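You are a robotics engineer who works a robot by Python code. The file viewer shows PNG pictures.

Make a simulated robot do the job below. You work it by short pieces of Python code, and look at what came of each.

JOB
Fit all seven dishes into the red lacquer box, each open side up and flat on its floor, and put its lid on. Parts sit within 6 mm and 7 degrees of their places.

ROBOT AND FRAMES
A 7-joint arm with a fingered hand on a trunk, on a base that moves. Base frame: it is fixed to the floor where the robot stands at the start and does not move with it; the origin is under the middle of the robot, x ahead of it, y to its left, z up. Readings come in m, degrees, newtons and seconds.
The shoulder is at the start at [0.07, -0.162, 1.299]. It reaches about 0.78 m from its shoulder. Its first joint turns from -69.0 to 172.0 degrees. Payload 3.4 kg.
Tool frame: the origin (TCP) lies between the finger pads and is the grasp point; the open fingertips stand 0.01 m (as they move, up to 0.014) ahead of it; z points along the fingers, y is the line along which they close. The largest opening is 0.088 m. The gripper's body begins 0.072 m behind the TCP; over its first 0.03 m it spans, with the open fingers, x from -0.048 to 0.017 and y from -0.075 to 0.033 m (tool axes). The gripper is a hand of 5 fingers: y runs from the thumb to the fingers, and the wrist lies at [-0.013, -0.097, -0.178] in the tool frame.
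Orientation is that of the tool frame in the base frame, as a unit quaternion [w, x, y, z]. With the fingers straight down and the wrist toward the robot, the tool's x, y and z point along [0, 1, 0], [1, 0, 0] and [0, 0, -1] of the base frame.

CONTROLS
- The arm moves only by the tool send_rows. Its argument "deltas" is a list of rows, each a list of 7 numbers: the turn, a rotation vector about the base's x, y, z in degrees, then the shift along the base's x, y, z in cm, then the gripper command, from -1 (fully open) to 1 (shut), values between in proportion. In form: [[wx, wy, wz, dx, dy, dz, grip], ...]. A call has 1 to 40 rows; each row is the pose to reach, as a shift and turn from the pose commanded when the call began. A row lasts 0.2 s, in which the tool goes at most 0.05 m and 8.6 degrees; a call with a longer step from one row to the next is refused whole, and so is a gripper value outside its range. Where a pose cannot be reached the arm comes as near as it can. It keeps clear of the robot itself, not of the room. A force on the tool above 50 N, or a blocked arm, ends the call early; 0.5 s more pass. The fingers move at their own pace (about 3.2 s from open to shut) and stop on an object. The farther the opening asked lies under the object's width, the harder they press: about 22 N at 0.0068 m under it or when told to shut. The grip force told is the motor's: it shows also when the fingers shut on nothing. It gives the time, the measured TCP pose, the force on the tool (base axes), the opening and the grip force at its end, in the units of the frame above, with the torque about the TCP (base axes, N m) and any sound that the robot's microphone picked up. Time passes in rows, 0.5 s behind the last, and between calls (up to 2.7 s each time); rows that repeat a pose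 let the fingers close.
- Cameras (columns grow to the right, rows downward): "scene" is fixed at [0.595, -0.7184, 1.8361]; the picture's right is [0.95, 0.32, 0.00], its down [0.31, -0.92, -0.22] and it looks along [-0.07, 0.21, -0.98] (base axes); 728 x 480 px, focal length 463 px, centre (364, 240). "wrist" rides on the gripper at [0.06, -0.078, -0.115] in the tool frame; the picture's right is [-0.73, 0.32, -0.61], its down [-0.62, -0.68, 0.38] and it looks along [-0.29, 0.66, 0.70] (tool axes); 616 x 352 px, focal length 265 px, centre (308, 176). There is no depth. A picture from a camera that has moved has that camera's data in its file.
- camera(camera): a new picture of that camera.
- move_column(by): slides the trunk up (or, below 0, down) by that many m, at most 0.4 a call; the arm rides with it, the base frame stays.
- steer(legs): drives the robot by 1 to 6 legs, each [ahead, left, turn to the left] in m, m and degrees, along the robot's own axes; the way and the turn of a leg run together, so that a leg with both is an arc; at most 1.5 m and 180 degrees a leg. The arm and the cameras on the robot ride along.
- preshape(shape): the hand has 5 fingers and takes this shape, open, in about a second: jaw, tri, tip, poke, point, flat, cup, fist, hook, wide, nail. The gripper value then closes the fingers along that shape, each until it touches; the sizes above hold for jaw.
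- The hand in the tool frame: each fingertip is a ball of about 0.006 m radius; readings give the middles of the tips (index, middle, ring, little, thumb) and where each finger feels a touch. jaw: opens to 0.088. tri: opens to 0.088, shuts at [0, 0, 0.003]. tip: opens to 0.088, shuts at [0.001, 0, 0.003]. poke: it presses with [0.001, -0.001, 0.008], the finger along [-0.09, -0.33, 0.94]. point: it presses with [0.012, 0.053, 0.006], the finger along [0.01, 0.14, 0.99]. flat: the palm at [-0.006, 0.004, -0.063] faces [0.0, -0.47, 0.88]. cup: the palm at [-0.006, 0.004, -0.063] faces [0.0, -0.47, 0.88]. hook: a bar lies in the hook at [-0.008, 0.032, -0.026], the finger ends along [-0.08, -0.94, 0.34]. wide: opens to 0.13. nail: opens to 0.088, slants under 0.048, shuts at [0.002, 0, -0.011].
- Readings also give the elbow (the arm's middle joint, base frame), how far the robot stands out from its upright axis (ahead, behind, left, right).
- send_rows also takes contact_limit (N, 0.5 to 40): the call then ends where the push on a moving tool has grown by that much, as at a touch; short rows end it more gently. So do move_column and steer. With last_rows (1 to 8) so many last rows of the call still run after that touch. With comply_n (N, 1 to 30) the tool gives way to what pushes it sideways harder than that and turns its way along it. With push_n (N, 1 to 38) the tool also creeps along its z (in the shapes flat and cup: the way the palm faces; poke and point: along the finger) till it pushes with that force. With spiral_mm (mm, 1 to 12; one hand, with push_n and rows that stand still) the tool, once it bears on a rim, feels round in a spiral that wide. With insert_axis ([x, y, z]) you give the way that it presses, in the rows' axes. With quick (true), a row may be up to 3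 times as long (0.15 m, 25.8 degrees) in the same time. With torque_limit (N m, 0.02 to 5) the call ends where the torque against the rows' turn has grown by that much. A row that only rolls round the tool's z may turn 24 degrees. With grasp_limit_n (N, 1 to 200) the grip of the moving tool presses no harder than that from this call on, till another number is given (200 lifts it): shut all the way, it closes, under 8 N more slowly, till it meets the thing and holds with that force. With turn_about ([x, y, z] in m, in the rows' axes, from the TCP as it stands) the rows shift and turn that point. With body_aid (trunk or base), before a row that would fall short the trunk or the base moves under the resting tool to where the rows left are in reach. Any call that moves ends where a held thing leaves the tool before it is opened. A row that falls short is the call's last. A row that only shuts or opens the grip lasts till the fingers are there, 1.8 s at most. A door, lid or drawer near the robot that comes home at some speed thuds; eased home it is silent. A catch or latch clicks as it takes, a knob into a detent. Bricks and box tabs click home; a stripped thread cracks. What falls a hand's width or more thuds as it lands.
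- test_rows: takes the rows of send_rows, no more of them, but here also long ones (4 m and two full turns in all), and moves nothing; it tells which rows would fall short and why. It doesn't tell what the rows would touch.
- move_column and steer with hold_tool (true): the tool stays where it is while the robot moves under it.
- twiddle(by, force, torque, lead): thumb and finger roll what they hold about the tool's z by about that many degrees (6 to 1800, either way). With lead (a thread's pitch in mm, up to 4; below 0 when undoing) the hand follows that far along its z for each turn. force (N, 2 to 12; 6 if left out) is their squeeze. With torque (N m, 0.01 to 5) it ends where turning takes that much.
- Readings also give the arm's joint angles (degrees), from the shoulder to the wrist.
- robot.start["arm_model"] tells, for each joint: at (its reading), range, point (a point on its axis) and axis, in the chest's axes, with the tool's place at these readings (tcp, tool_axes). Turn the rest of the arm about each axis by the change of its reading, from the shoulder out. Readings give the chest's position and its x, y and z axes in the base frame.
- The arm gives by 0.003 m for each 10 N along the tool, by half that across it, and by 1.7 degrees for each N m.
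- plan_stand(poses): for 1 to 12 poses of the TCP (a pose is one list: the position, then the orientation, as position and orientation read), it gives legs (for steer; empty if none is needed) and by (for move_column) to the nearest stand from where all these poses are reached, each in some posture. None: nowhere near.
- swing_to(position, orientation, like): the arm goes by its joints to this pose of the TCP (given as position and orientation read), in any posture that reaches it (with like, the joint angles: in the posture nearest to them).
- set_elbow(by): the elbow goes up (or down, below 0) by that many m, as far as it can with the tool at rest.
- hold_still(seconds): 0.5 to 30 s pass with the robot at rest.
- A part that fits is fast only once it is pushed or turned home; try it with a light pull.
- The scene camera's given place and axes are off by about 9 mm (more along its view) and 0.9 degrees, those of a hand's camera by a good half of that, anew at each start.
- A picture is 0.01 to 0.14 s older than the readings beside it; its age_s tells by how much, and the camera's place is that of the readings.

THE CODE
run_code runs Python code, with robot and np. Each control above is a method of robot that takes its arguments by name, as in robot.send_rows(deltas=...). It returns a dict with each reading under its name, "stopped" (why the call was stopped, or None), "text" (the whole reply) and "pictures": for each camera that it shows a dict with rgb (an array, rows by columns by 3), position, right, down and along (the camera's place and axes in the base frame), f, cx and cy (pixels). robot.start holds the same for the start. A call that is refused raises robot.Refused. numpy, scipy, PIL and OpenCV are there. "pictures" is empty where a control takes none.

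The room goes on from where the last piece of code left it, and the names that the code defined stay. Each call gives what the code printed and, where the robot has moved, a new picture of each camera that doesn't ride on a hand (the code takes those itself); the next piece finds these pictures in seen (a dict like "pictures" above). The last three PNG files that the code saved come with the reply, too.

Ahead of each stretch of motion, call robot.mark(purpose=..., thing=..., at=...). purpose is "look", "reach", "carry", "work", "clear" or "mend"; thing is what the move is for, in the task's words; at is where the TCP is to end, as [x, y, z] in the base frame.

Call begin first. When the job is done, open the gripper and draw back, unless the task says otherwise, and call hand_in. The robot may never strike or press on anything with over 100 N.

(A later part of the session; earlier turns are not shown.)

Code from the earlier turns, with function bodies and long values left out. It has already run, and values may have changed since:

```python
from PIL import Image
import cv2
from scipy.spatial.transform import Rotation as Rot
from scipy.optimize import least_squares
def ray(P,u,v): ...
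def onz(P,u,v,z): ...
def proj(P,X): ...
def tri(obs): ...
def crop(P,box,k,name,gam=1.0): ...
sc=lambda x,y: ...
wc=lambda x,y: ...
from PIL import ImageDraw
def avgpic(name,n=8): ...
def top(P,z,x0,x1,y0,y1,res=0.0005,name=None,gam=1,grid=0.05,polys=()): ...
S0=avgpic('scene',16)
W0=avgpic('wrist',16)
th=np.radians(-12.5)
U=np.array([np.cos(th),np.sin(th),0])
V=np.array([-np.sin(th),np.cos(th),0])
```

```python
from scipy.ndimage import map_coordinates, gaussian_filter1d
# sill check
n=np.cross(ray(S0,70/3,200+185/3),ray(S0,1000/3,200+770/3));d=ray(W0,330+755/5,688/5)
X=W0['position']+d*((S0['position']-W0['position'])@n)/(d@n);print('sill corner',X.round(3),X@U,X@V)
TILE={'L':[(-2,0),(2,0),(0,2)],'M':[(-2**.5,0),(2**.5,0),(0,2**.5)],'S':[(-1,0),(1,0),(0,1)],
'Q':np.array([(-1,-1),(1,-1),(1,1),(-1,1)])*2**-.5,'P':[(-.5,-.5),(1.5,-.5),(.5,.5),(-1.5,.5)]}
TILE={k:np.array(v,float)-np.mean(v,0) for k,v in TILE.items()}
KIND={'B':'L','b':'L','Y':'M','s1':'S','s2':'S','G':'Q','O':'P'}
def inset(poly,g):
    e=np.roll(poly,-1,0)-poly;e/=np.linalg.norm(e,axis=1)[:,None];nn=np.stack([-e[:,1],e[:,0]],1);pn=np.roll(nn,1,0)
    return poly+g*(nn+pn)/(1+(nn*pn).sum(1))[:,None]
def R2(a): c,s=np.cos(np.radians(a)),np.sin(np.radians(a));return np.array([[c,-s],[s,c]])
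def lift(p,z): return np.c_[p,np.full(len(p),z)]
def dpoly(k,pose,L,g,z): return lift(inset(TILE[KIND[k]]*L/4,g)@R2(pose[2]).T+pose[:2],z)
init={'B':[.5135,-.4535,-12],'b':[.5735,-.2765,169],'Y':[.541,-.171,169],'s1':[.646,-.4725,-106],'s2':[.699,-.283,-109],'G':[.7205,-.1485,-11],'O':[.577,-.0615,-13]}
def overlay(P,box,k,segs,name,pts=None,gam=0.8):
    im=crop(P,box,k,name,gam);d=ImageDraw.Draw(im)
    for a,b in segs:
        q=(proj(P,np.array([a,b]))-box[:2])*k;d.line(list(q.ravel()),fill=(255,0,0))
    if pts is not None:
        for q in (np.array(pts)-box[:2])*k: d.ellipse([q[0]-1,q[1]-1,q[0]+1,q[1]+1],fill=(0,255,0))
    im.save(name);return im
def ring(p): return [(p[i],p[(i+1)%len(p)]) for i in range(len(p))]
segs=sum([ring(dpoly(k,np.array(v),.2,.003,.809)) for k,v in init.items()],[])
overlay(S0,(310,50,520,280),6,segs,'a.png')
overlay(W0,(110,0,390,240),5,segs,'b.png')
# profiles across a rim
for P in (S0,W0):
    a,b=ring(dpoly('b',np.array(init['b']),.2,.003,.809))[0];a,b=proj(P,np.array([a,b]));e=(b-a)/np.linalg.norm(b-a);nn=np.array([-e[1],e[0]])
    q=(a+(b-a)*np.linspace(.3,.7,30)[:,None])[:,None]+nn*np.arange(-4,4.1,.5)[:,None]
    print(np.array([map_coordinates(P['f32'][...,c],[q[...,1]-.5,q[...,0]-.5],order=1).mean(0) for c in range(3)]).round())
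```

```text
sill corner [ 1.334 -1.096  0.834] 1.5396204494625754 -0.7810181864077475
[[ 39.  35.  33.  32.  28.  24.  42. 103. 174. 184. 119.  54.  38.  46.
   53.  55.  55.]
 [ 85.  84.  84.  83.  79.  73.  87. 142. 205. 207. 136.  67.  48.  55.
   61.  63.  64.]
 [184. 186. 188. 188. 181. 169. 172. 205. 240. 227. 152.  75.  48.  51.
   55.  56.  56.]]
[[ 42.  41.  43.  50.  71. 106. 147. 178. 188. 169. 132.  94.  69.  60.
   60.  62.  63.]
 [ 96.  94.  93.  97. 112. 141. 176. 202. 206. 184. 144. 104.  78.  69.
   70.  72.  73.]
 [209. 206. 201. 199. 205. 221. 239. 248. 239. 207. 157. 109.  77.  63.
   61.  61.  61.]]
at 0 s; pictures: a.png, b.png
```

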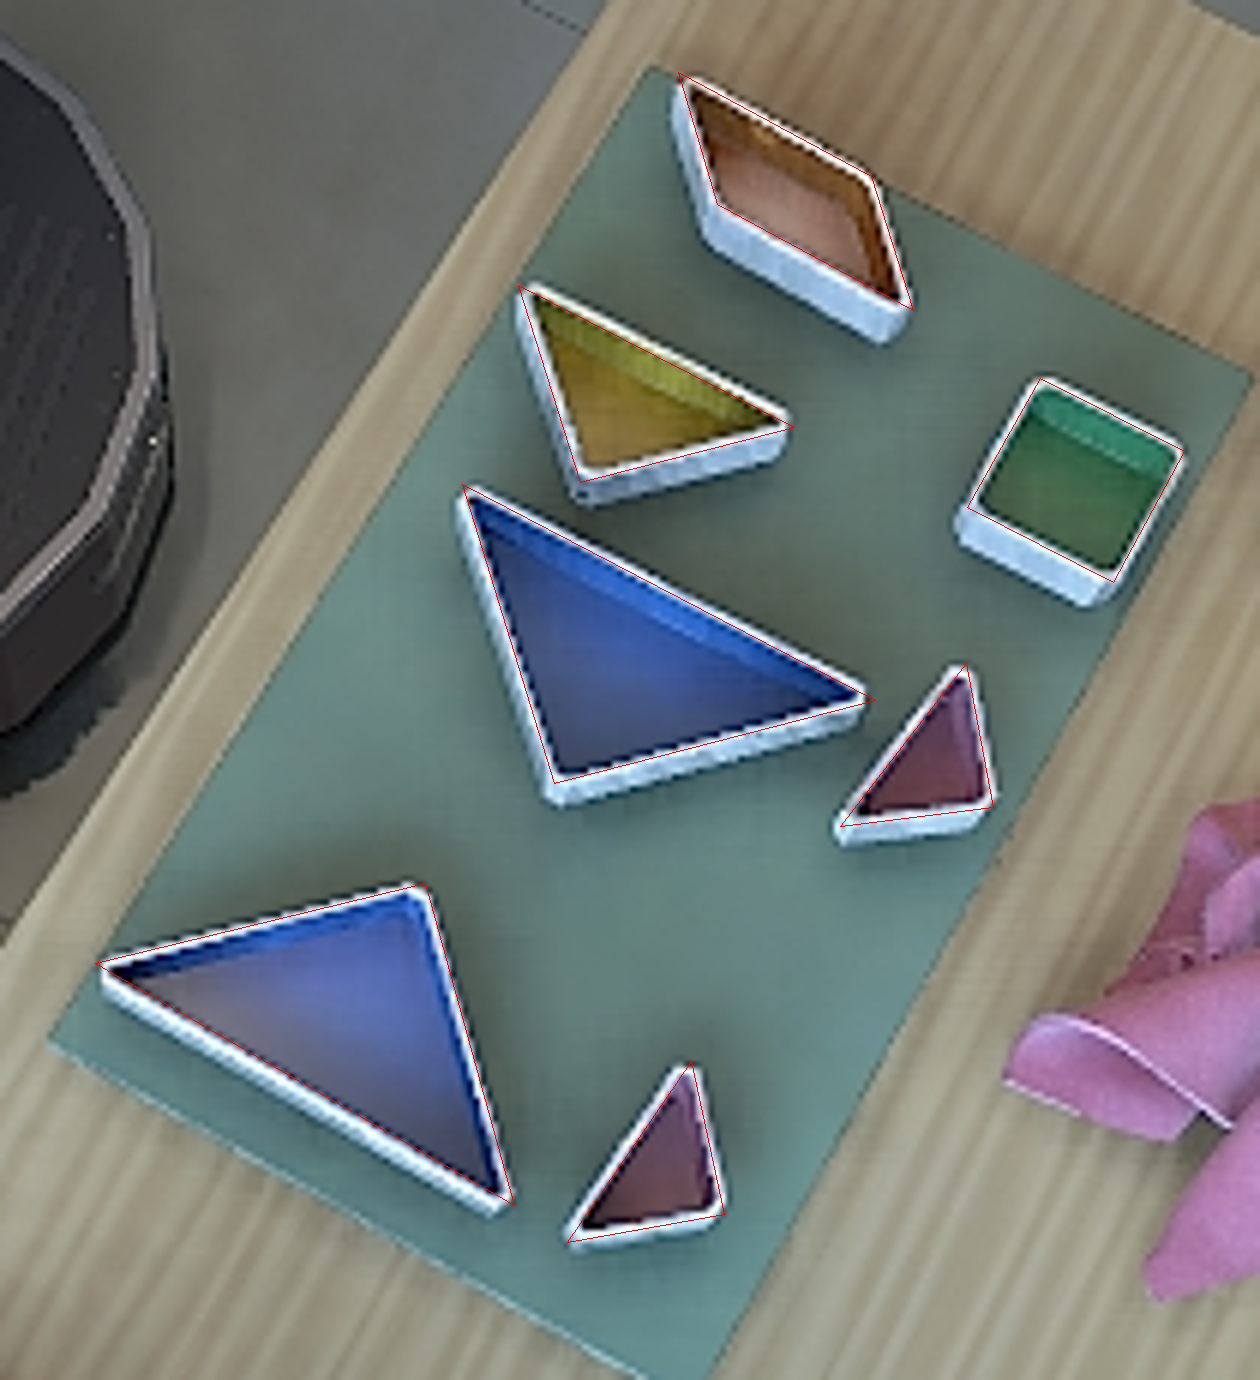

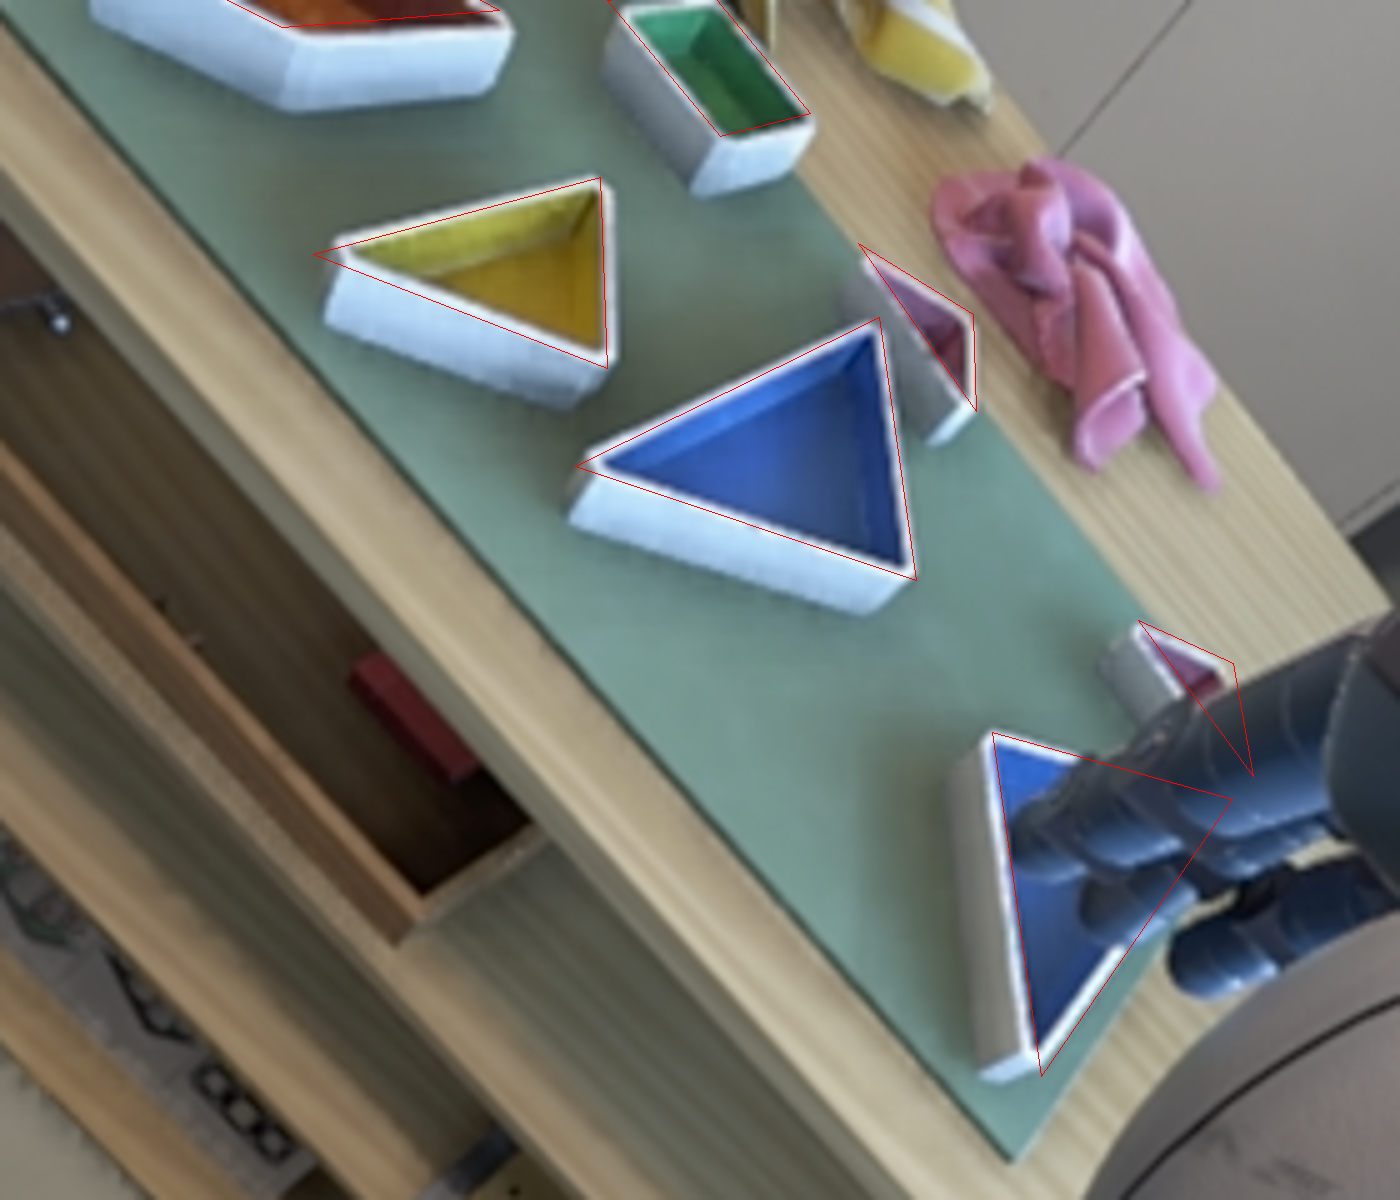

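```python
PAR={};PRI={}
def setp(k,v,sig): PAR[k]=np.atleast_1d(np.array(v,float));PRI[k]=(PAR[k].copy(),np.ones(len(PAR[k]))*sig)
setp('scene',np.zeros(6),[.006,.006,.012,.6,.6,.6]);setp('wrist',np.zeros(6),[.004,.004,.006,.4,.4,.4])
setp('fs',0,1e-4);setp('fw',0,1e-4)
setp('L',.2,.01);setp('go',.0015,.002);setp('gi',.0045,.002);setp('H',.032,.005);setp('zm',.777,.02);setp('bscene',0.1,.2);setp('bwrist',0.1,.2)
setp('zf',.782,.02)
for k,v in init.items(): setp(k,v,[.05,.05,20])
VIEWS={}
def cam(vw,par=None):
    par=par or PAR
    P=vw['P'];o=par[vw['cam']];M=np.stack([P['right'],P['down'],P['along']],1)
    u_,_,v_=np.linalg.svd(M);M=u_@v_
    pos=P['position']+M@o[:3];M=M@Rot.from_rotvec(np.radians(o[3:])).as_matrix()
    if 'n_'+vw['name'] in par:
        e=par['n_'+vw['name']];Rn=Rot.from_rotvec(np.radians(e[3:])).as_matrix();pos=vw['tcp']+Rn@(pos-vw['tcp'])+e[:3];M=Rn@M
    Q=dict(P);Q.update(position=pos,right=M[:,0],down=M[:,1],along=M[:,2],f=P['f']*(1+par['f'+vw['cam'][0]][0]));return Q
def addview(name,P,camn,items,r=None,mask=None):
    vw=dict(name=name,P=P,cam=camn,items=list(items),mask=mask,obs=[]);VIEWS[name]=vw
    if camn=='wrist':
        vw['tcp']=np.array(r['position']);vw['r']=r;setp('n_'+name,np.zeros(6),[.0004]*3+[.1]*3)
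    return vw
def dishT(key,par):
    # key: name (on mat), name@x (in box), name#x (free, 6 dof); origin at rim level
    q=par[key]
    if '#' in key: return Rot.from_rotvec(np.radians([q[4],q[5],0])).as_matrix()@Rot.from_euler('z',q[2],degrees=True).as_matrix(),np.array([q[0],q[1],q[3]])
    z=(par['zf'] if '@' in key else par['zm'])[0]+par['H'][0]
    M=np.eye(3);M[:2,:2]=R2(q[2]);return M,np.array([q[0],q[1],z])
base=lambda key:key.split('@')[0].split('#')[0]
def dishpts(key,par):
    M,t=dishT(key,par);T=TILE[KIND[base(key)]]*par['L'][0]/4
    o=inset(T,par['go'][0]);return {'i':lift(inset(T,par['gi'][0]),0)@M.T+t,'t':lift(o,0)@M.T+t,'b':lift(o,-par['H'][0])@M.T+t}
GEO={}
def pts(key,par): return GEO[base(key)][0](key,par) if base(key) in GEO else dishpts(key,par)
def outn(p,i): e=p[(i+1)%len(p)]-p[i];e=e/np.linalg.norm(e);return np.array([e[1],-e[0],0])
def dishedges(key,G,c):
    E=[]
    for i in range(len(G['i'])):
        E.append(('i',i,+1,'white'))
        vis=(c-G['t'][i])@outn(G['t'],i)>0
        if not vis: E.append(('t',i,-1,'white'))
        elif '@' not in key: E.append(('b',i,-1,'wall'))
    return E
def hidden(X,c,G):
    # does the segment X->c pass through the prism G?
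    t0=np.full(len(X),1e-4);t1=np.ones(len(X));D=c-X;up=G['t'][0]-G['b'][0]
    pl=[(G['t'][0],up),(G['b'][0],-up)]+[(G['t'][i],np.cross(G['t'][(i+1)%len(G['t'])]-G['t'][i],up)) for i in range(len(G['t']))]
    for p0,nn in pl:
        a=(X-p0)@nn;b=D@nn;t=-a/np.where(abs(b)<1e-15,1e-15,b)
        t0=np.where(b<0,np.maximum(t0,t),t0);t1=np.where(b>=0,np.minimum(t1,t),t1)
    return t0<t1
def measure(vw,R=3,only=None):
    P=cam(vw);I=P['f32'];Hh,Ww=I.shape[:2];c=P['position']
    vw['obs']=[o for o in vw['obs'] if only and o[0] not in only]
    GG={k:pts(k,PAR) for k in vw['items']};ss=np.arange(-R-2,R+2.01,.25)
    for key,G in GG.items():
        if only and key not in only: continue
        for (rg,i,sg,ty) in (GEO[base(key)][1] if base(key) in GEO else dishedges)(key,G,c):
            p=G[rg];A,B=p[i],p[(i+1)%len(p)];ln=np.linalg.norm(B-A)
            if min((A-c)@P['along'],(B-c)@P['along'])<.02: continue
            a,b=proj(P,np.array([A,B]));m=(.008 if rg=='i' else .014)/ln
            N=int(np.clip(np.linalg.norm(b-a)/2,4,60));X=A+(B-A)*np.linspace(m,1-m,N)[:,None];q=proj(P,X)
            e=(b-a)/np.linalg.norm(b-a);nn=np.array([-e[1],e[0]]);s=np.sign((proj(P,A+outn(p,i)*.001)-a)@nn)*sg
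            ok=(q[:,0]>4)&(q[:,0]<Ww-4)&(q[:,1]>4)&(q[:,1]<Hh-4)
            for k2,G2 in GG.items():
                if k2!=key and base(k2) not in GEO:
                    ok&=~hidden(X,c,G2)
                    if rg=='t':
                        Xo=X+outn(p,i)*2.5*np.linalg.norm(X-c,axis=1)[:,None]/P['f'];ok&=~hidden(Xo+(Xo-c)*.3,c,G2)
            if vw['mask'] is not None: ok&=~vw['mask'][np.clip(q[:,1].astype(int),0,Hh-1),np.clip(q[:,0].astype(int),0,Ww-1)]
            q=q[ok]
            if len(q)<3: continue
            g=q[:,None]+s*nn*ss[:,None]
            C=np.stack([map_coordinates(I[...,ch],[g[...,1]-.5,g[...,0]-.5],order=1,mode='nearest') for ch in range(3)],-1)
            F=C@[.3,.59,.11] if ty in('white','wall','lum') else C@[1,-1,0] if ty=='red' else -(C@[.3,.59,.11])
            D=gaussian_filter1d(F,2,axis=1,order=1)*4;out=[]
            for j in range(len(q)):
                k=8+np.argmax(D[j,8:-8])
                if k in(8,len(ss)-9) or D[j,k]<(14 if ty in('white','wall') else 5): continue
                if ty in('white','wall'):
                    cc=C[j,k+3:k+6].mean(0)
                    if cc.min()<(125 if ty=='white' else 100): continue
                dd=.5*(D[j,k-1]-D[j,k+1])/(D[j,k-1]-2*D[j,k]+D[j,k+1])
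                out.append(q[j]+s*nn*(ss[k]+dd*.25))
            if len(out)>=3: vw['obs'].append((key,rg,i,s,ty,np.array(out)))
def vres(vw,par,keys=None):
    P=cam(vw,par);GG={};out=[]
    for key,rg,i,s,ty,q in vw['obs']:
        if keys and key not in keys: continue
        if key not in GG: GG[key]={k:proj(P,v) for k,v in pts(key,par).items()}
        p=GG[key][rg];a,b=p[i],p[(i+1)%len(p)];e=(b-a)/np.hypot(*(b-a))
        out.append(s*((q-a)@[-e[1],e[0]])-(par['b'+vw['cam']][0] if ty in('white','wall') else 0))
    return out
def solve(free,views,keys=None,verbose=True):
    sz=[len(PAR[k]) for k in free];ix=np.r_[0,np.cumsum(sz)];sg=np.concatenate([PRI[k][1] for k in free]);m0=np.concatenate([PRI[k][0] for k in free])
    def un(x):
        x=m0+x*sg;par=dict(PAR);par.update({k:x[ix[i]:ix[i+1]] for i,k in enumerate(free)});return par
    def f(x):
        par=un(x);o=[x]
        for v in views:
            for r_ in vres(VIEWS[v],par,keys):
                o.append(np.sign(r_)*np.sqrt(np.log1p((r_/.5)**2))*.5/.15/np.sqrt(len(r_)+4))
        return np.concatenate(o)
    x0=(np.concatenate([PAR[k] for k in free])-m0)/sg
    so=least_squares(f,x0,method='lm',max_nfev=25*(len(x0)+1));PAR.update(un(so.x));sd=np.sqrt(np.diag(np.linalg.inv(so.jac.T@so.jac)))*sg
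    if verbose:
        for i,k in enumerate(free): print(k,PAR[k].round(4),'+-',sd[ix[i]:ix[i+1]].round(4))
        print({v:(len(r_),round(float(np.median(abs(r_))),2)) for v in views for r_ in [np.concatenate(vres(VIEWS[v],PAR,keys)+[[0]])]})
def show(v,box,k,name,gam=.8):
    vw=VIEWS[v];segs=[]
    for key in vw['items']:
        G=pts(key,PAR)
        segs+=ring(G['i']) if base(key) not in GEO else []
    for key,rg,i,s,ty,q in vw['obs']: segs.append(ring(pts(key,PAR)[rg])[i])
    return overlay(cam(vw),box,k,segs,name,np.concatenate([o[-1] for o in vw['obs']]),gam)
def pmask(poly,shape=(352,616)):
    m=np.zeros(shape,np.uint8);cv2.fillPoly(m,[np.array(poly,np.int32)],1);return m>0
np.set_printoptions(suppress=True,linewidth=160)
D7=list(init)
addview('S0',S0,'scene',D7);addview('W0',W0,'wrist',D7,robot.start,pmask([(309,162),(345,137),(400,110),(616,160),(616,352),(235,352),(340,205),(322,185),(309,175)]))
for R_ in (3,2,1.5):
    for v in VIEWS.values(): measure(v,R_)
    solve(D7+['scene','wrist','L','go','gi','H','zm','bscene','bwrist','n_W0'],['S0','W0'],verbose=R_==1.5)
show('S0',(310,50,520,280),5,'a.png');show('W0',(110,0,390,240),4,'b.png')
```

```text
B [  0.5205  -0.4579 -12.6153] +- [0.005  0.0041 0.3812]
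b [  0.5843  -0.2784 168.8093] +- [0.0055 0.0044 0.3567]
Y [  0.5539  -0.1703 168.382 ] +- [0.0055 0.0049 0.4027]
s1 [   0.6537   -0.4753 -106.9208] +- [0.006  0.0044 0.6626]
s2 [   0.71     -0.2852 -109.8115] +- [0.0066 0.0047 0.6483]
G [  0.7342  -0.152  -11.5414] +- [0.007  0.0055 0.6493]
O [  0.5907  -0.0652 -14.4951] +- [0.0059 0.0058 0.4103]
scene [ 0.0033 -0.0047 -0.0019 -0.6556  0.1391  0.7324] +- [0.0049 0.005  0.0098 0.2275 0.2682 0.313 ]
wrist [ 0.0009  0.0024  0.0003  0.0156  0.0361 -0.17  ] +- [0.0038 0.0036 0.005  0.2238 0.2007 0.2302]
L [0.2006] +- [0.0026]
go [0.0009] +- [0.0003]
gi [0.004] +- [0.0003]
H [0.0258] +- [0.0004]
zm [0.7723] +- [0.0061]
bscene [-0.0829] +- [0.0928]
bwrist [-0.4559] +- [0.0978]
n_W0 [-0.     -0.     -0.     -0.0057 -0.001   0.0098] +- [0.0004 0.0004 0.0004 0.0973 0.0972 0.099 ]
{'S0': (860, 0.14), 'W0': (568, 0.1)}
at 0 s; pictures: a.png, b.png
```

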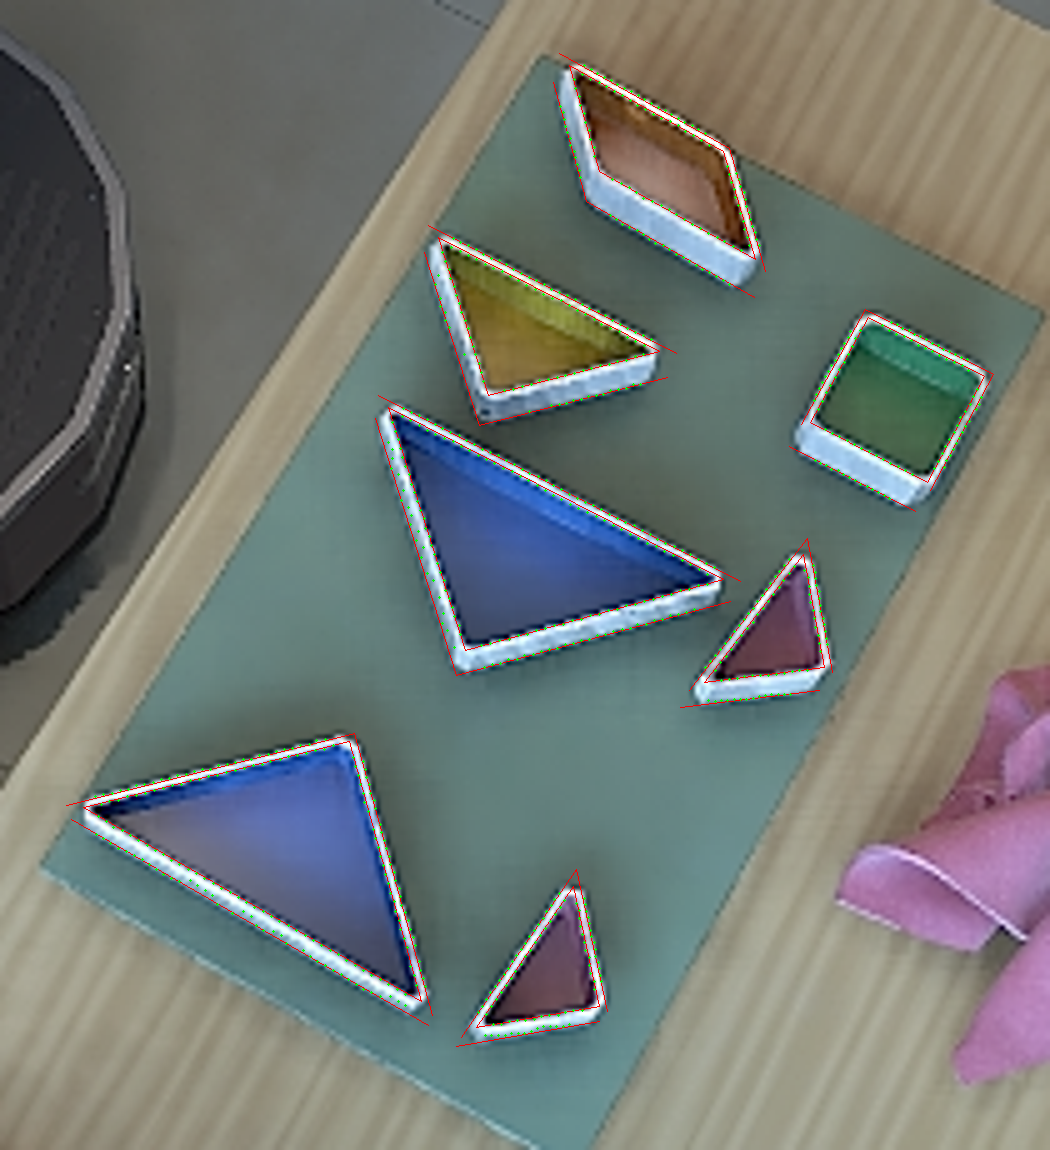

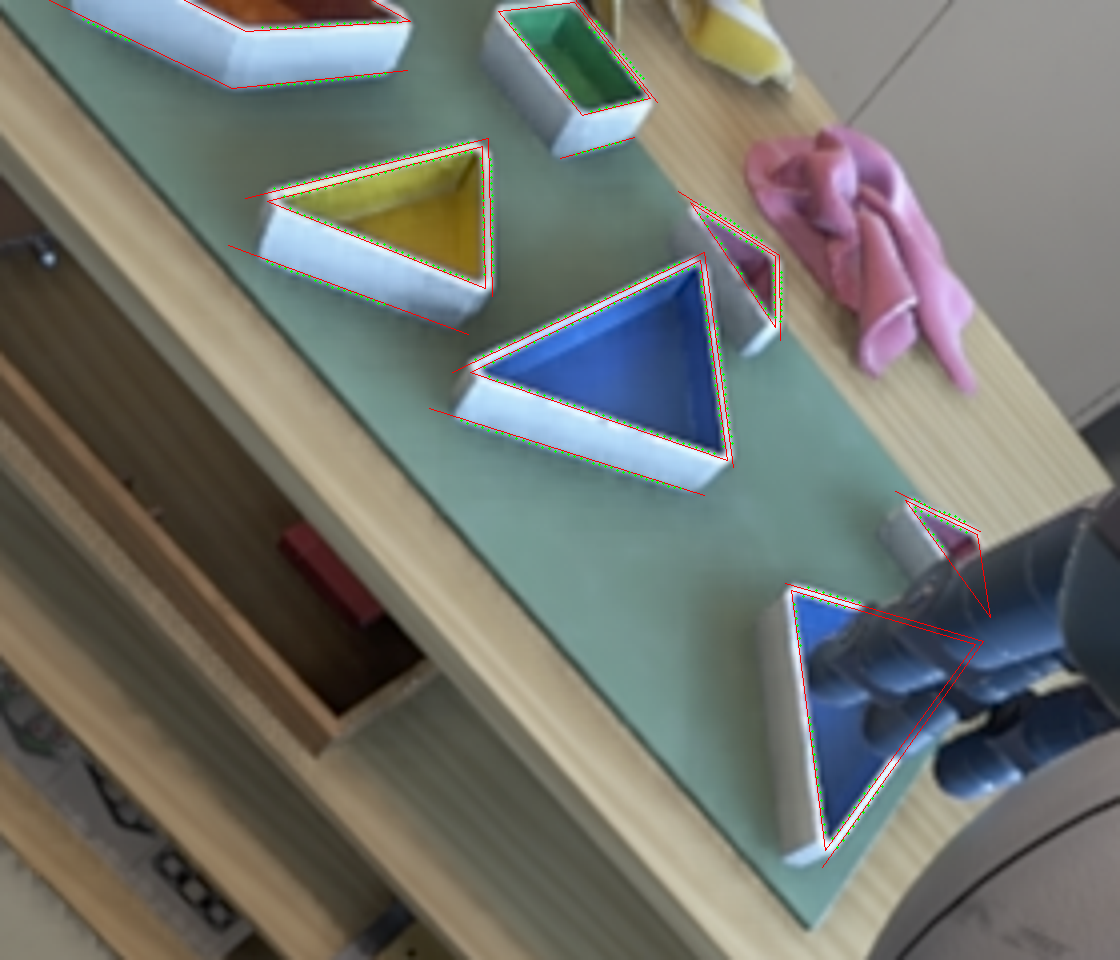

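```python
SQ=np.array([(-1,-1),(1,-1),(1,1),(-1,1)])*.5
Sc=cam(VIEWS['S0'])
cs=np.array([onz(Sc,215+x/8,268+y/8,.777) for x,y in [(556,125),(1140,500),(762,1135),(155,742)]]);print(cs,[np.linalg.norm(a-b) for a,b in ring(cs)])
cp=np.array([onz(Sc,215+x/8,268+y/8,.777) for x,y in [(542,70),(1205,485),(775,1208),(88,755)]]);print(cp,[np.linalg.norm(a-b) for a,b in ring(cp)])
e=cp[1]-cp[0]+cp[2]-cp[3]
setp('box',[*cp.mean(0)[:2],np.degrees(np.arctan2(e[1],e[0]))],[.02,.02,5]);setp('Lb',.203,.005);setp('Lp',.223,.005);setp('tw',.005,.001);setp('hw',.012,.01);setp('zf',.777,.01);setp('hp',0,.001)
def boxpts(key,par):
    q=par[key];f=lambda L,z:lift(SQ*L@R2(q[2]).T+q[:2],z);zf=par['zf'][0];zw=zf+par['hw'][0];Lb=par['Lb'][0]
    return {'f':f(Lb,zf),'w':f(Lb,zw),'o':f(Lb+2*par['tw'][0],zw),'p':f(par['Lp'][0],zf+par['hp'][0])}
def boxedges(key,G,c):
    E=[]
    for i in range(4):
        out=(c-G['w'][i])@outn(G['w'],i);sl=-out/(c[2]-G['w'][i][2])
        E.append(('w' if out>0 else 'f',i,1,'red'))
        if sl*PAR['hw'][0]>(PAR['Lp'][0]-PAR['Lb'][0])/2-PAR['tw'][0]: E.append(('o',i,-1,'red'))
        elif sl>-.3: E.append(('p',i,-1,'red'))
    return E
GEO['box']=(boxpts,boxedges)
for v in VIEWS.values(): v['items'].append('box')
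VIEWS['W0']['mask']&=~pmask([(362,304),(425,276),(452,330),(460,352),(390,352)])
G=boxpts('box',PAR)
overlay(cam(VIEWS['W0']),(340,240,490,352),8,sum([ring(G[k]) for k in 'fwop'],[]),'a.png',gam=.55)
overlay(Sc,(215,268,375,428),7,sum([ring(G[k]) for k in 'fwop'],[]),'b.png',gam=.55)
```

```text
[[ 0.38511824 -0.65436739  0.777     ]
 [ 0.5777718  -0.70332189  0.777     ]
 [ 0.53252405 -0.89625405  0.777     ]
 [ 0.33771065 -0.85033181  0.777     ]] [np.float64(0.1987760961164368), np.float64(0.1981670483209497), np.float64(0.2001527247195253), np.float64(0.2016172907728963)]
[[ 0.37584836 -0.64065595  0.777     ]
 [ 0.59391802 -0.69374017  0.777     ]
 [ 0.54208278 -0.91289698  0.777     ]
 [ 0.32126698 -0.85932521  0.777     ]] [np.float64(0.22443776512749983), np.float64(0.225203466234955), np.float64(0.2272213696201586), np.float64(0.22537827812457564)]
at 0 s; pictures: a.png, b.png
```

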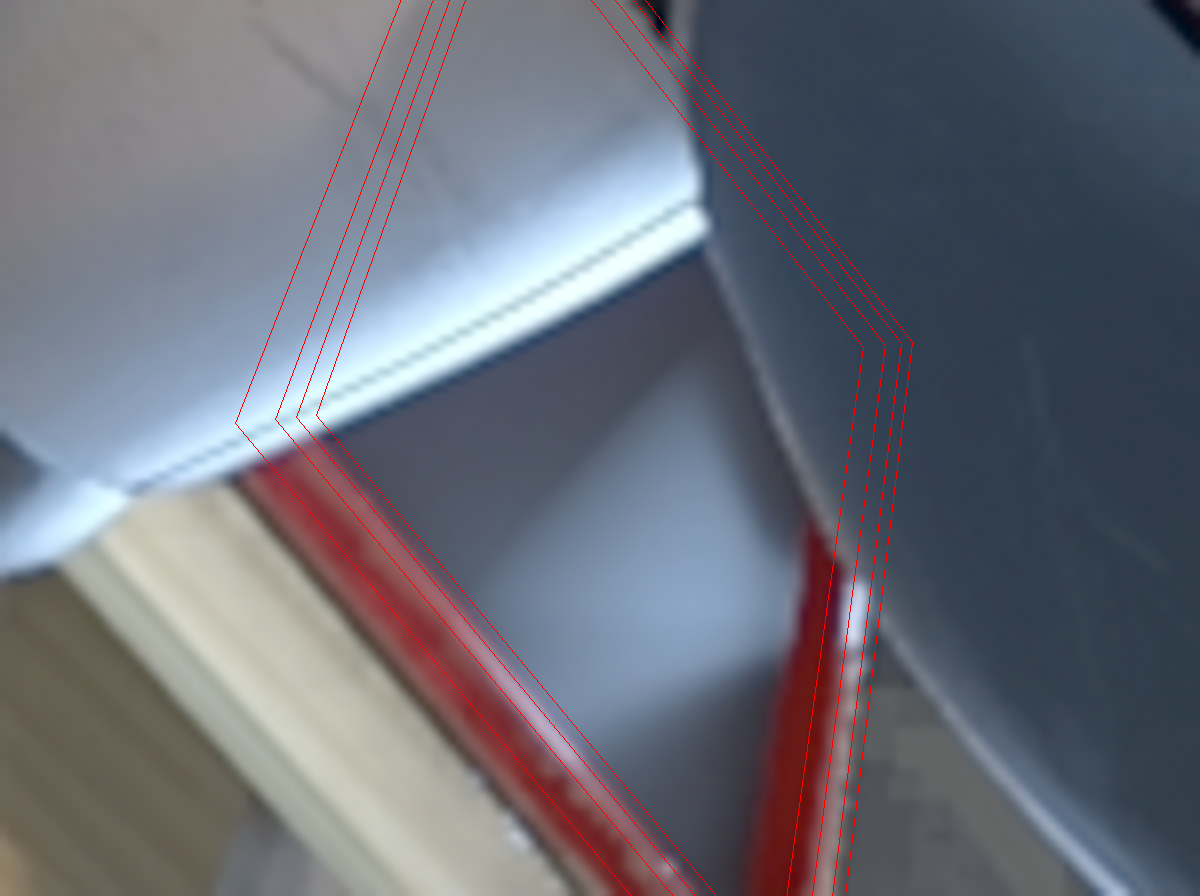

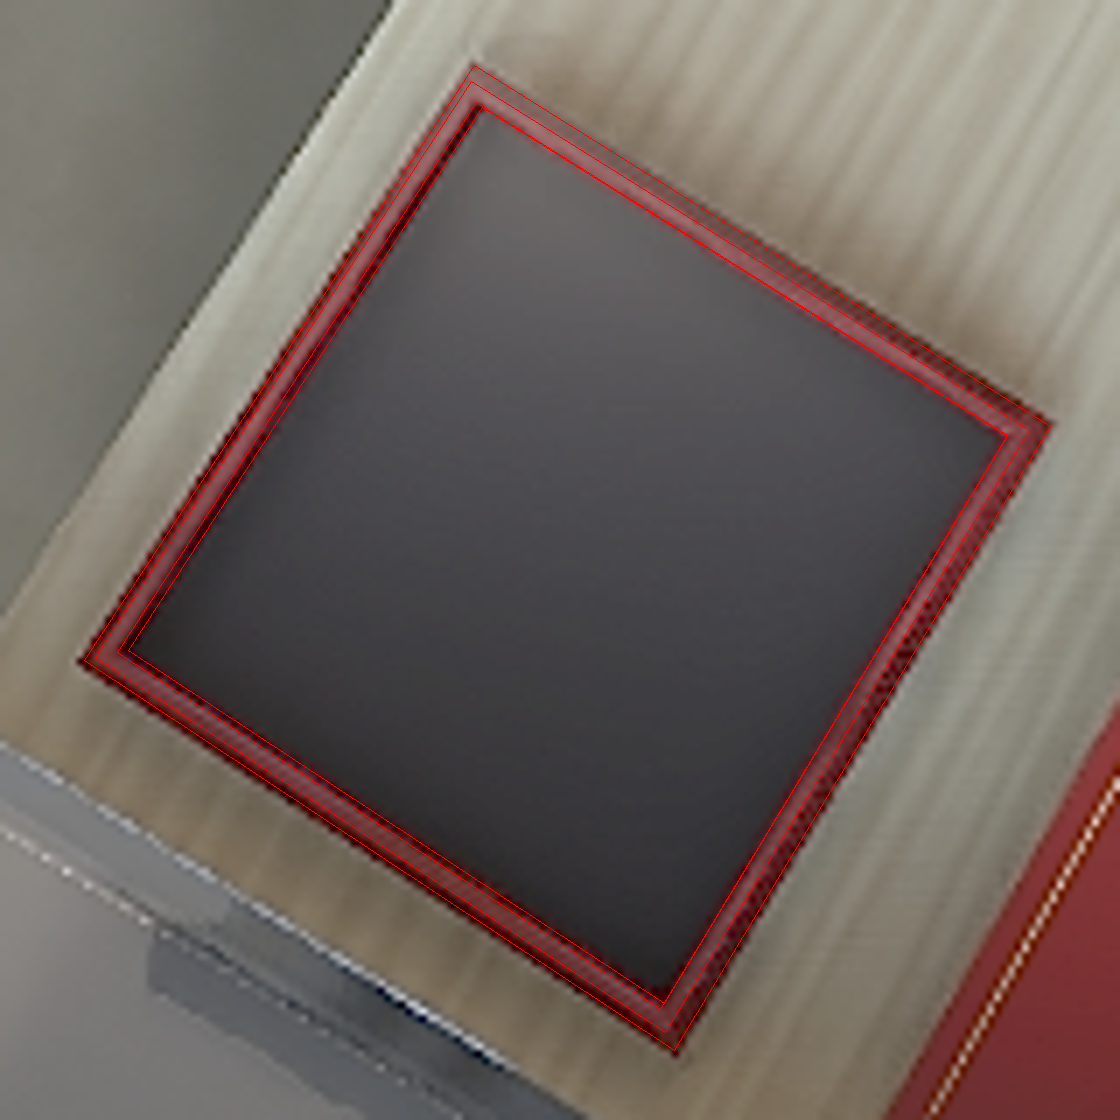

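```python
RT0=np.array([[0,1,0],[1,0,0],[0,0,-1.]])
def RT(psi,tilt=0): return Rot.from_euler('z',psi,degrees=True)*Rot.from_matrix(RT0)*Rot.from_euler('x',tilt,degrees=True)
def quat(R): q=R.as_quat();return [float(q[3]),*map(float,q[:3])]
def unq(q): return Rot.from_quat([*q[1:],q[0]])
# places in the box: (u,v) in quarters of the side, from its middle, and yaw
PLACE={'B':(0,-4/3,0),'b':(4/3,0,90),'s1':(1,5/3,-180),'G':(0,1,-45),'s2':(-2/3,0,-90),'O':(-1.5,-.5,-90),'Y':(-4/3,4/3,45)}
def placepose(k,du=0,dv=0):
    b=PAR['box'];u,v,a=PLACE[k];return np.r_[b[:2]+R2(b[2])@(np.array([u,v])*PAR['L'][0]/4+[du,dv]),b[2]+a]
GR={'B':(0,-1),'b':(0,-1),'s1':(0,1),'s2':(0,1),'G':(3,1),'O':(0,1),'Y':(1,1)}  # wall, +1: fingers inside
def grasp(k,pose):
    i,sg=GR[k];p=inset(TILE[KIND[k]]*PAR['L'][0]/4,(PAR['go'][0]+PAR['gi'][0])/2);nn=outn(lift(p,0),i)[:2];g=nn*(p[i]@nn)
    d=R2(pose[2])@(-nn*sg);return R2(pose[2])@g+pose[:2],np.degrees(np.arctan2(d[1],d[0]))
poses={}
for k in PLACE:
    for nm,ps in(('pick',PAR[k]),('put',placepose(k))):
        g,a=grasp(k,ps);poses[k+nm]=(np.r_[g,.797],a);print(k,nm,g.round(3),round(a,1))
poses['lidpick']=(np.array([.745,-.825,.835]),-13);poses['lidput']=(np.r_[PAR['box'][:2],.84],-13)
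top(cam(VIEWS['S0']),.79,.25,.65,-.95,-.6,.0005,'a.png',.6,polys=[dpoly(k,placepose(k),.2,.001,0) for k in PLACE])
AM={k:np.array(v) for k,v in robot.start['arm_model'].items()}
def rod(a,t):
    K=np.array([[0,-a[2],a[1]],[a[2],0,-a[0]],[-a[1],a[0],0]]);return np.eye(3)+np.sin(t)*K+(1-np.cos(t))*K@K
def fk(q):
    R=np.eye(3);t=np.zeros(3);P=[]
    for i in range(7):
        P.append(R@AM['point'][i]+t);Ri=rod(AM['axis'][i]/np.linalg.norm(AM['axis'][i]),np.radians(q[i]-AM['at'][i]));t=t+R@(AM['point'][i]-Ri@AM['point'][i]);R=R@Ri
    return R@AM['tcp']+t,R@AM['tool_axes'].T,np.array(P)
lo,hi=AM['range'].T.astype(float)
def ik(p,R,st,q0=None):
    Rb=rod([0,0,1],np.radians(st[2]));o=np.array([st[0],st[1],st[3]]);pl=Rb.T@(p-o);Rl=Rb.T@R.as_matrix()
    def f(q):
        a,b,P=fk(q);return np.r_[(a-pl)*1000,Rot.from_matrix(b@Rl.T).as_rotvec()*200,((2*q-lo-hi)/(hi-lo))**4]
    so=least_squares(f,np.clip(AM['at'] if q0 is None else q0,lo+5,hi-5),bounds=(lo,hi),max_nfev=60)
    return so.x,np.linalg.norm(so.fun[:6]),fk(so.x)[2]@Rb.T+o
print(robot.plan_stand(poses=[[*map(float,p),*quat(RT(a))] for k,(p,a) in poses.items() if k not in('lidpick','lidput','s2put','Gput')])['text'])
print(robot.plan_stand(poses=[[*map(float,p),*quat(RT(a))] for k,(p,a) in poses.items() if k not in('s1pick','lidput','s2put','Gput')])['text'])
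st=[.12,-.27,-5,1.25]
for k,(p_,a) in poses.items():
    q,e,P=ik(p_,RT(a),st);print(k,q.round(),round(e,1),'elbow',P[3].round(2))
```

```text
B pick [ 0.514 -0.488] -102.6
B put [ 0.435 -0.872] -103.7
b pick [ 0.59  -0.248] 78.8
b put [ 0.553 -0.8  ] -13.7
s1 pick [ 0.64  -0.471] -16.9
s1 put [ 0.53  -0.693] -103.7
G pick [ 0.702 -0.145] -11.5
G put [ 0.453 -0.7  ] -58.7
s2 pick [ 0.697 -0.28 ] -19.8
s2 put [ 0.412 -0.765] -13.7
O pick [ 0.585 -0.087] 75.5
O put [ 0.357 -0.778] -13.7
Y pick [ 0.528 -0.187] 33.4
Y put [ 0.416 -0.666] -103.7
legs: [[0.15, -0.225, 0.0]]
by: -0.3
legs: None
by: None
Bpick [  7. -23.  14.  92. 120.  81. -96.] 34.0 elbow [ 0.25 -0.33  0.97]
Bput [  55.   67. -103.   64.   53.  -57.  125.] 0.0 elbow [ 0.27 -0.72  1.16]
bpick [ 57.  17. -93.  70.  89. -36. -41.] 0.0 elbow [ 0.42 -0.52  1.08]
bput [ 41.  64. -77.  57.  94. -15.  -4.] 0.0 elbow [ 0.26 -0.71  1.13]
s1pick [  15.   -8.    7.   85.  164.   62. -172.] 6.7 elbow [ 0.29 -0.4   0.96]
s1put [  36.  -14.   59.   76.  112.   64. -122.] 0.0 elbow [ 0.37 -0.4   1.01]
Gpick [  43.  -23.  -48.   32.  164.   53. -113.] 21.5 elbow [ 0.39 -0.31  1.06]
Gput [-66. 121. -12. 110. 164.  36.   3.] 82.4 elbow [ 0.3  -0.71  1.29]
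s2pick [  32.  -16.  -23.   53.  152.   61. -131.] 0.0 elbow [ 0.36 -0.36  1.01]
s2put [  48.   84. -109.   90.  146.   13.  -47.] 0.0 elbow [ 0.19 -0.74  1.2 ]
Opick [ 52. -10. -86.  48.  73. -39. -29.] 0.0 elbow [ 0.42 -0.38  1.07]
Oput [  3.  88. -70.  91. 119.  16. -22.] 0.0 elbow [ 0.16 -0.74  1.22]
Ypick [ 36.  13. -80.  94.  12. -60.  46.] 0.0 elbow [ 0.36 -0.49  1.01]
Yput [  13.  -19.   48.  104.  129.   74. -129.] 0.0 elbow [ 0.27 -0.36  0.96]
lidpick [ 63.  35. -97.  12. 129. -21. -33.] 65.8 elbow [ 0.4  -0.61  1.13]
lidput [-66. 108.  -0.  92. 134.  15. -20.] 9.5 elbow [ 0.25 -0.74  1.26]
at 0 s; pictures: scene, a.png
```

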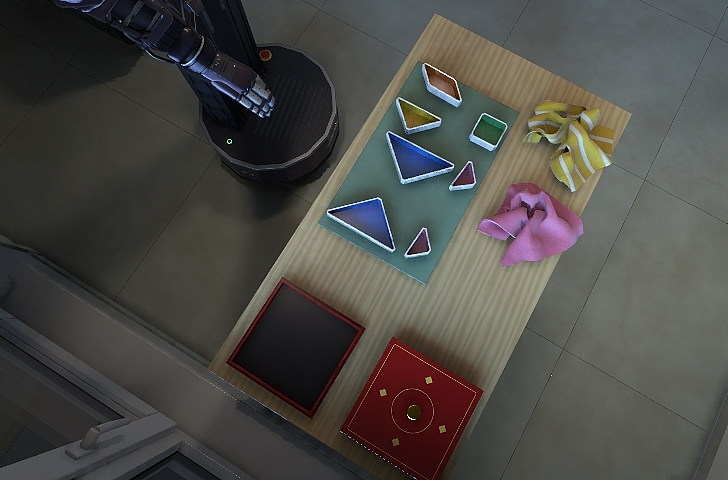

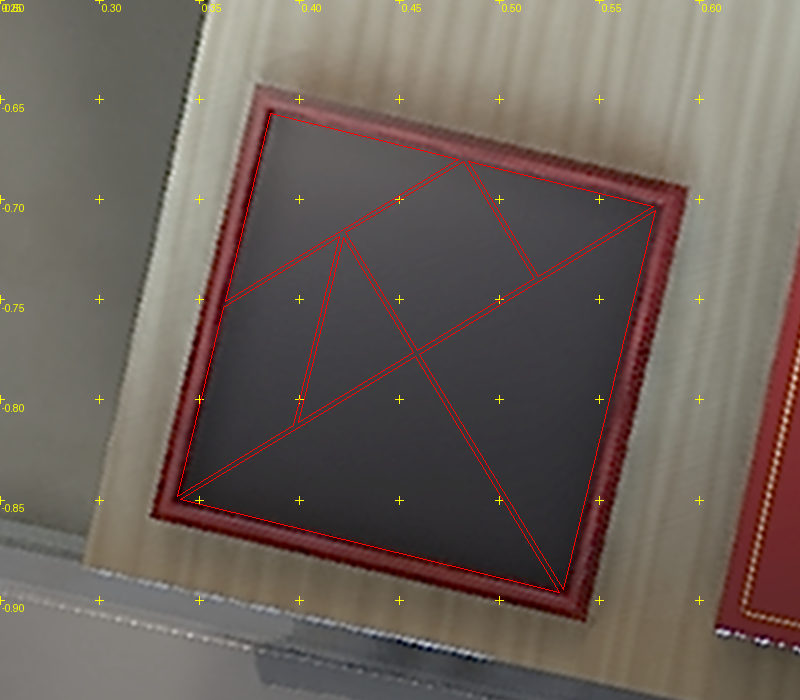

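```python
AX=AM['axis']/np.linalg.norm(AM['axis'],axis=1)[:,None]
def fkb(Q):
    N=len(Q);R=np.tile(np.eye(3),(N,1,1));t=np.zeros((N,3));P=[];A=[]
    for i in range(7):
        P.append(R@AM['point'][i]+t);A.append(R@AX[i]);Ri=Rot.from_rotvec(np.radians(Q[:,i]-AM['at'][i])[:,None]*AX[i]).as_matrix()
        t=t+np.einsum('nij,nj->ni',R,AM['point'][i]-Ri@AM['point'][i]);R=R@Ri
    return R@AM['tcp']+t,R@AM['tool_axes'].T,np.stack(P,1),np.stack(A,1)
rng=np.random.default_rng(0);SEED=rng.uniform([-30,0,-120,20,0,-80,-170],[70,110,30,120,164,80,170],(80,7))
def iks(p,R,st):
    Rb=rod([0,0,1],np.radians(st[2]));o=np.array([st[0],st[1],st[3]]);pl=Rb.T@(p-o);Rl=Rb.T@R.as_matrix();Q=SEED.copy()
    for it in range(22):
        a,b,P,A=fkb(Q);e=np.c_[pl-a,.25*Rot.from_matrix(Rl@b.transpose(0,2,1)).as_rotvec()]
        J=np.concatenate([np.cross(A,a[:,None]-P),.25*A],2).transpose(0,2,1)
        d=np.einsum('nji,nj->ni',J,np.linalg.solve(J@J.transpose(0,2,1)+1e-4*np.eye(6),e[...,None])[...,0]);d/=np.maximum(1,abs(d).max(1)/.6)[:,None];Q+=np.degrees(d)
    Q=(Q+180)%360-180;m=np.minimum(Q-lo,hi-Q).min(1);El=P[:,3]@Rb.T+o
    m=np.where((np.linalg.norm(e,axis=1)<1e-3)&(El[:,2]>.92),m,-99);i=m.argmax();return m[i],Q[i],El[i]
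print([k for k in poses])
import time;t=time.time()
for st in [(.12,-.27,0,1.2),(.12,-.27,0,1.1),(.12,-.27,-20,1.2),(.13,-.2,-20,1.2),(.13,-.2,-20,1.1),(.11,-.32,0,1.15),(.11,-.32,20,1.2),(.09,-.4,20,1.15),(.09,-.4,40,1.2)]:
    print(st,[int(iks(p_,RT(a),st)[0]) for k,(p_,a) in poses.items()])
print(time.time()-t)
Sc=cam(VIEWS['S0'])
print([onz(Sc,u,v,.77).round(3) for u,v in[(208,371),(435,13)]])
```

```text
['Bpick', 'Bput', 'bpick', 'bput', 's1pick', 's1put', 'Gpick', 'Gput', 's2pick', 's2put', 'Opick', 'Oput', 'Ypick', 'Yput', 'lidpick', 'lidput']
(0.12, -0.27, 0, 1.2) [-3, 30, 46, 65, 25, 14, 10, 17, 17, 39, 24, 44, 21, 9, -99, 46]
(0.12, -0.27, 0, 1.1) [-11, 34, 42, 52, 20, 14, 13, 16, 18, 32, 28, 30, 23, 15, -99, 37]
(0.12, -0.27, -20, 1.2) [0, 19, 23, 54, 27, 2, -99, 14, 5, 48, -5, 45, 21, 0, -99, 51]
(0.13, -0.2, -20, 1.2) [0, 34, 34, 24, 31, 9, -5, 24, 19, 62, 11, 62, 30, 4, -99, 54]
(0.13, -0.2, -20, 1.1) [-3, 27, 37, 45, 27, 6, 2, 16, 18, 50, 15, 49, 26, 1, -99, 40]
(0.11, -0.32, 0, 1.15) [-5, 28, 41, 55, 18, 5, -4, 10, 10, 28, 16, 26, 24, 1, -99, 31]
(0.11, -0.32, 20, 1.2) [3, 40, 49, 46, 19, 20, 18, 18, 16, 37, 41, 28, 19, 6, -99, 37]
(0.09, -0.4, 20, 1.15) [3, 28, 45, 41, 14, 15, -99, 7, 15, 16, 27, 15, 21, 0, 46, 18]
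(0.09, -0.4, 40, 1.2) [-3, 35, 48, 36, 16, 25, 22, 11, 15, 15, 47, 13, 16, 15, 35, 24]
1.8768558502197266
[array([ 0.288, -0.89 ,  0.77 ]), array([0.517, 0.14 , 0.77 ])]
at 0 s; pictures: none, as the robot has not moved
```

```python
Wc=cam(VIEWS['W0']);X=onz(Wc,52,153,0);print('leg foot',X.round(3),X@U,X@V, 'edge u',np.array([.288,-.89,0])@U)
GR.update(B=(2,1),b=(1,1))
for k in PLACE:
    for nm,ps in(('pick',PAR[k]),('put',placepose(k))):
        g,a=grasp(k,ps);poses[k+nm]=(np.r_[g,.795],a)
print({k:(v[0].round(3),round(v[1])) for k,v in poses.items() if k[0] in'Bb'})
res=[]
for y in(-.24,-.28,-.32,-.36,-.39):
  for h in(0,15,30,45):
    for z in(1.15,1.22):
        x=(.474-.305-y*U[1])/U[0];st=(round(x,3),y,h,z);m=[int(iks(p_,RT(a),st)[0]) for k,(p_,a) in poses.items()];res.append((min(m[:-2]),st,m))
res.sort(reverse=True)
for r_ in res[:14]: print(r_)
```

```text
leg foot [0.53  0.134 0.   ] 0.488491560743937 0.2452178192144433 edge u 0.47380450645545236
{'Bpick': (array([ 0.496, -0.42 ,  0.795]), -58), 'Bput': (array([ 0.419, -0.803,  0.795]), -59), 'bpick': (array([ 0.547, -0.303,  0.795]), 34), 'bput': (array([ 0.5  , -0.754,  0.795]), -59)}
(5, (np.float64(0.12), -0.24, 45, 1.22), [5, 34, 19, 38, 28, 47, 18, 33, 19, 18, 40, 16, 16, 31, -99, 17])
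(3, (np.float64(0.102), -0.32, 45, 1.15), [3, 30, 9, 28, 24, 37, 11, 21, 12, 15, 42, 14, 11, 16, -99, 11])
(2, (np.float64(0.12), -0.24, 30, 1.22), [2, 34, 21, 23, 33, 30, 19, 18, 18, 22, 49, 19, 18, 25, -99, 28])
(2, (np.float64(0.102), -0.32, 45, 1.22), [2, 32, 20, 22, 28, 40, 19, 18, 18, 21, 52, 16, 15, 22, -99, 18])
(1, (np.float64(0.111), -0.28, 45, 1.15), [1, 25, 7, 38, 25, 37, 10, 28, 12, 13, 35, 10, 7, 21, -99, 12])
(1, (np.float64(0.093), -0.36, 45, 1.22), [1, 30, 23, 18, 24, 31, 20, 13, 18, 20, 52, 15, 16, 23, -99, 16])
(0, (np.float64(0.12), -0.24, 45, 1.15), [0, 29, 7, 26, 27, 39, 11, 32, 11, 13, 30, 11, 3, 27, -99, 10])
(0, (np.float64(0.12), -0.24, 15, 1.22), [0, 25, 26, 38, 29, 29, 20, 26, 19, 45, 44, 33, 20, 15, -99, 45])
(0, (np.float64(0.12), -0.24, 0, 1.22), [0, 46, 34, 35, 27, 18, 15, 24, 21, 51, 28, 52, 25, 11, -99, 53])
(0, (np.float64(0.111), -0.28, 45, 1.22), [0, 34, 19, 35, 33, 46, 19, 27, 18, 20, 46, 17, 15, 24, -99, 17])
(0, (np.float64(0.111), -0.28, 30, 1.22), [0, 23, 23, 20, 27, 20, 20, 16, 18, 23, 49, 19, 18, 24, -99, 33])
(0, (np.float64(0.111), -0.28, 15, 1.22), [0, 22, 29, 36, 24, 23, 22, 24, 19, 46, 40, 36, 22, 8, -99, 43])
(0, (np.float64(0.087), -0.39, 45, 1.22), [0, 27, 25, 15, 21, 26, 22, 13, 19, 17, 52, 13, 17, 21, -99, 18])
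(-1, (np.float64(0.102), -0.32, 30, 1.22), [-1, 21, 25, 16, 22, 20, 22, 12, 18, 25, 50, 22, 18, 18, -99, 36])
at 0 s; pictures: none, as the robot has not moved
```

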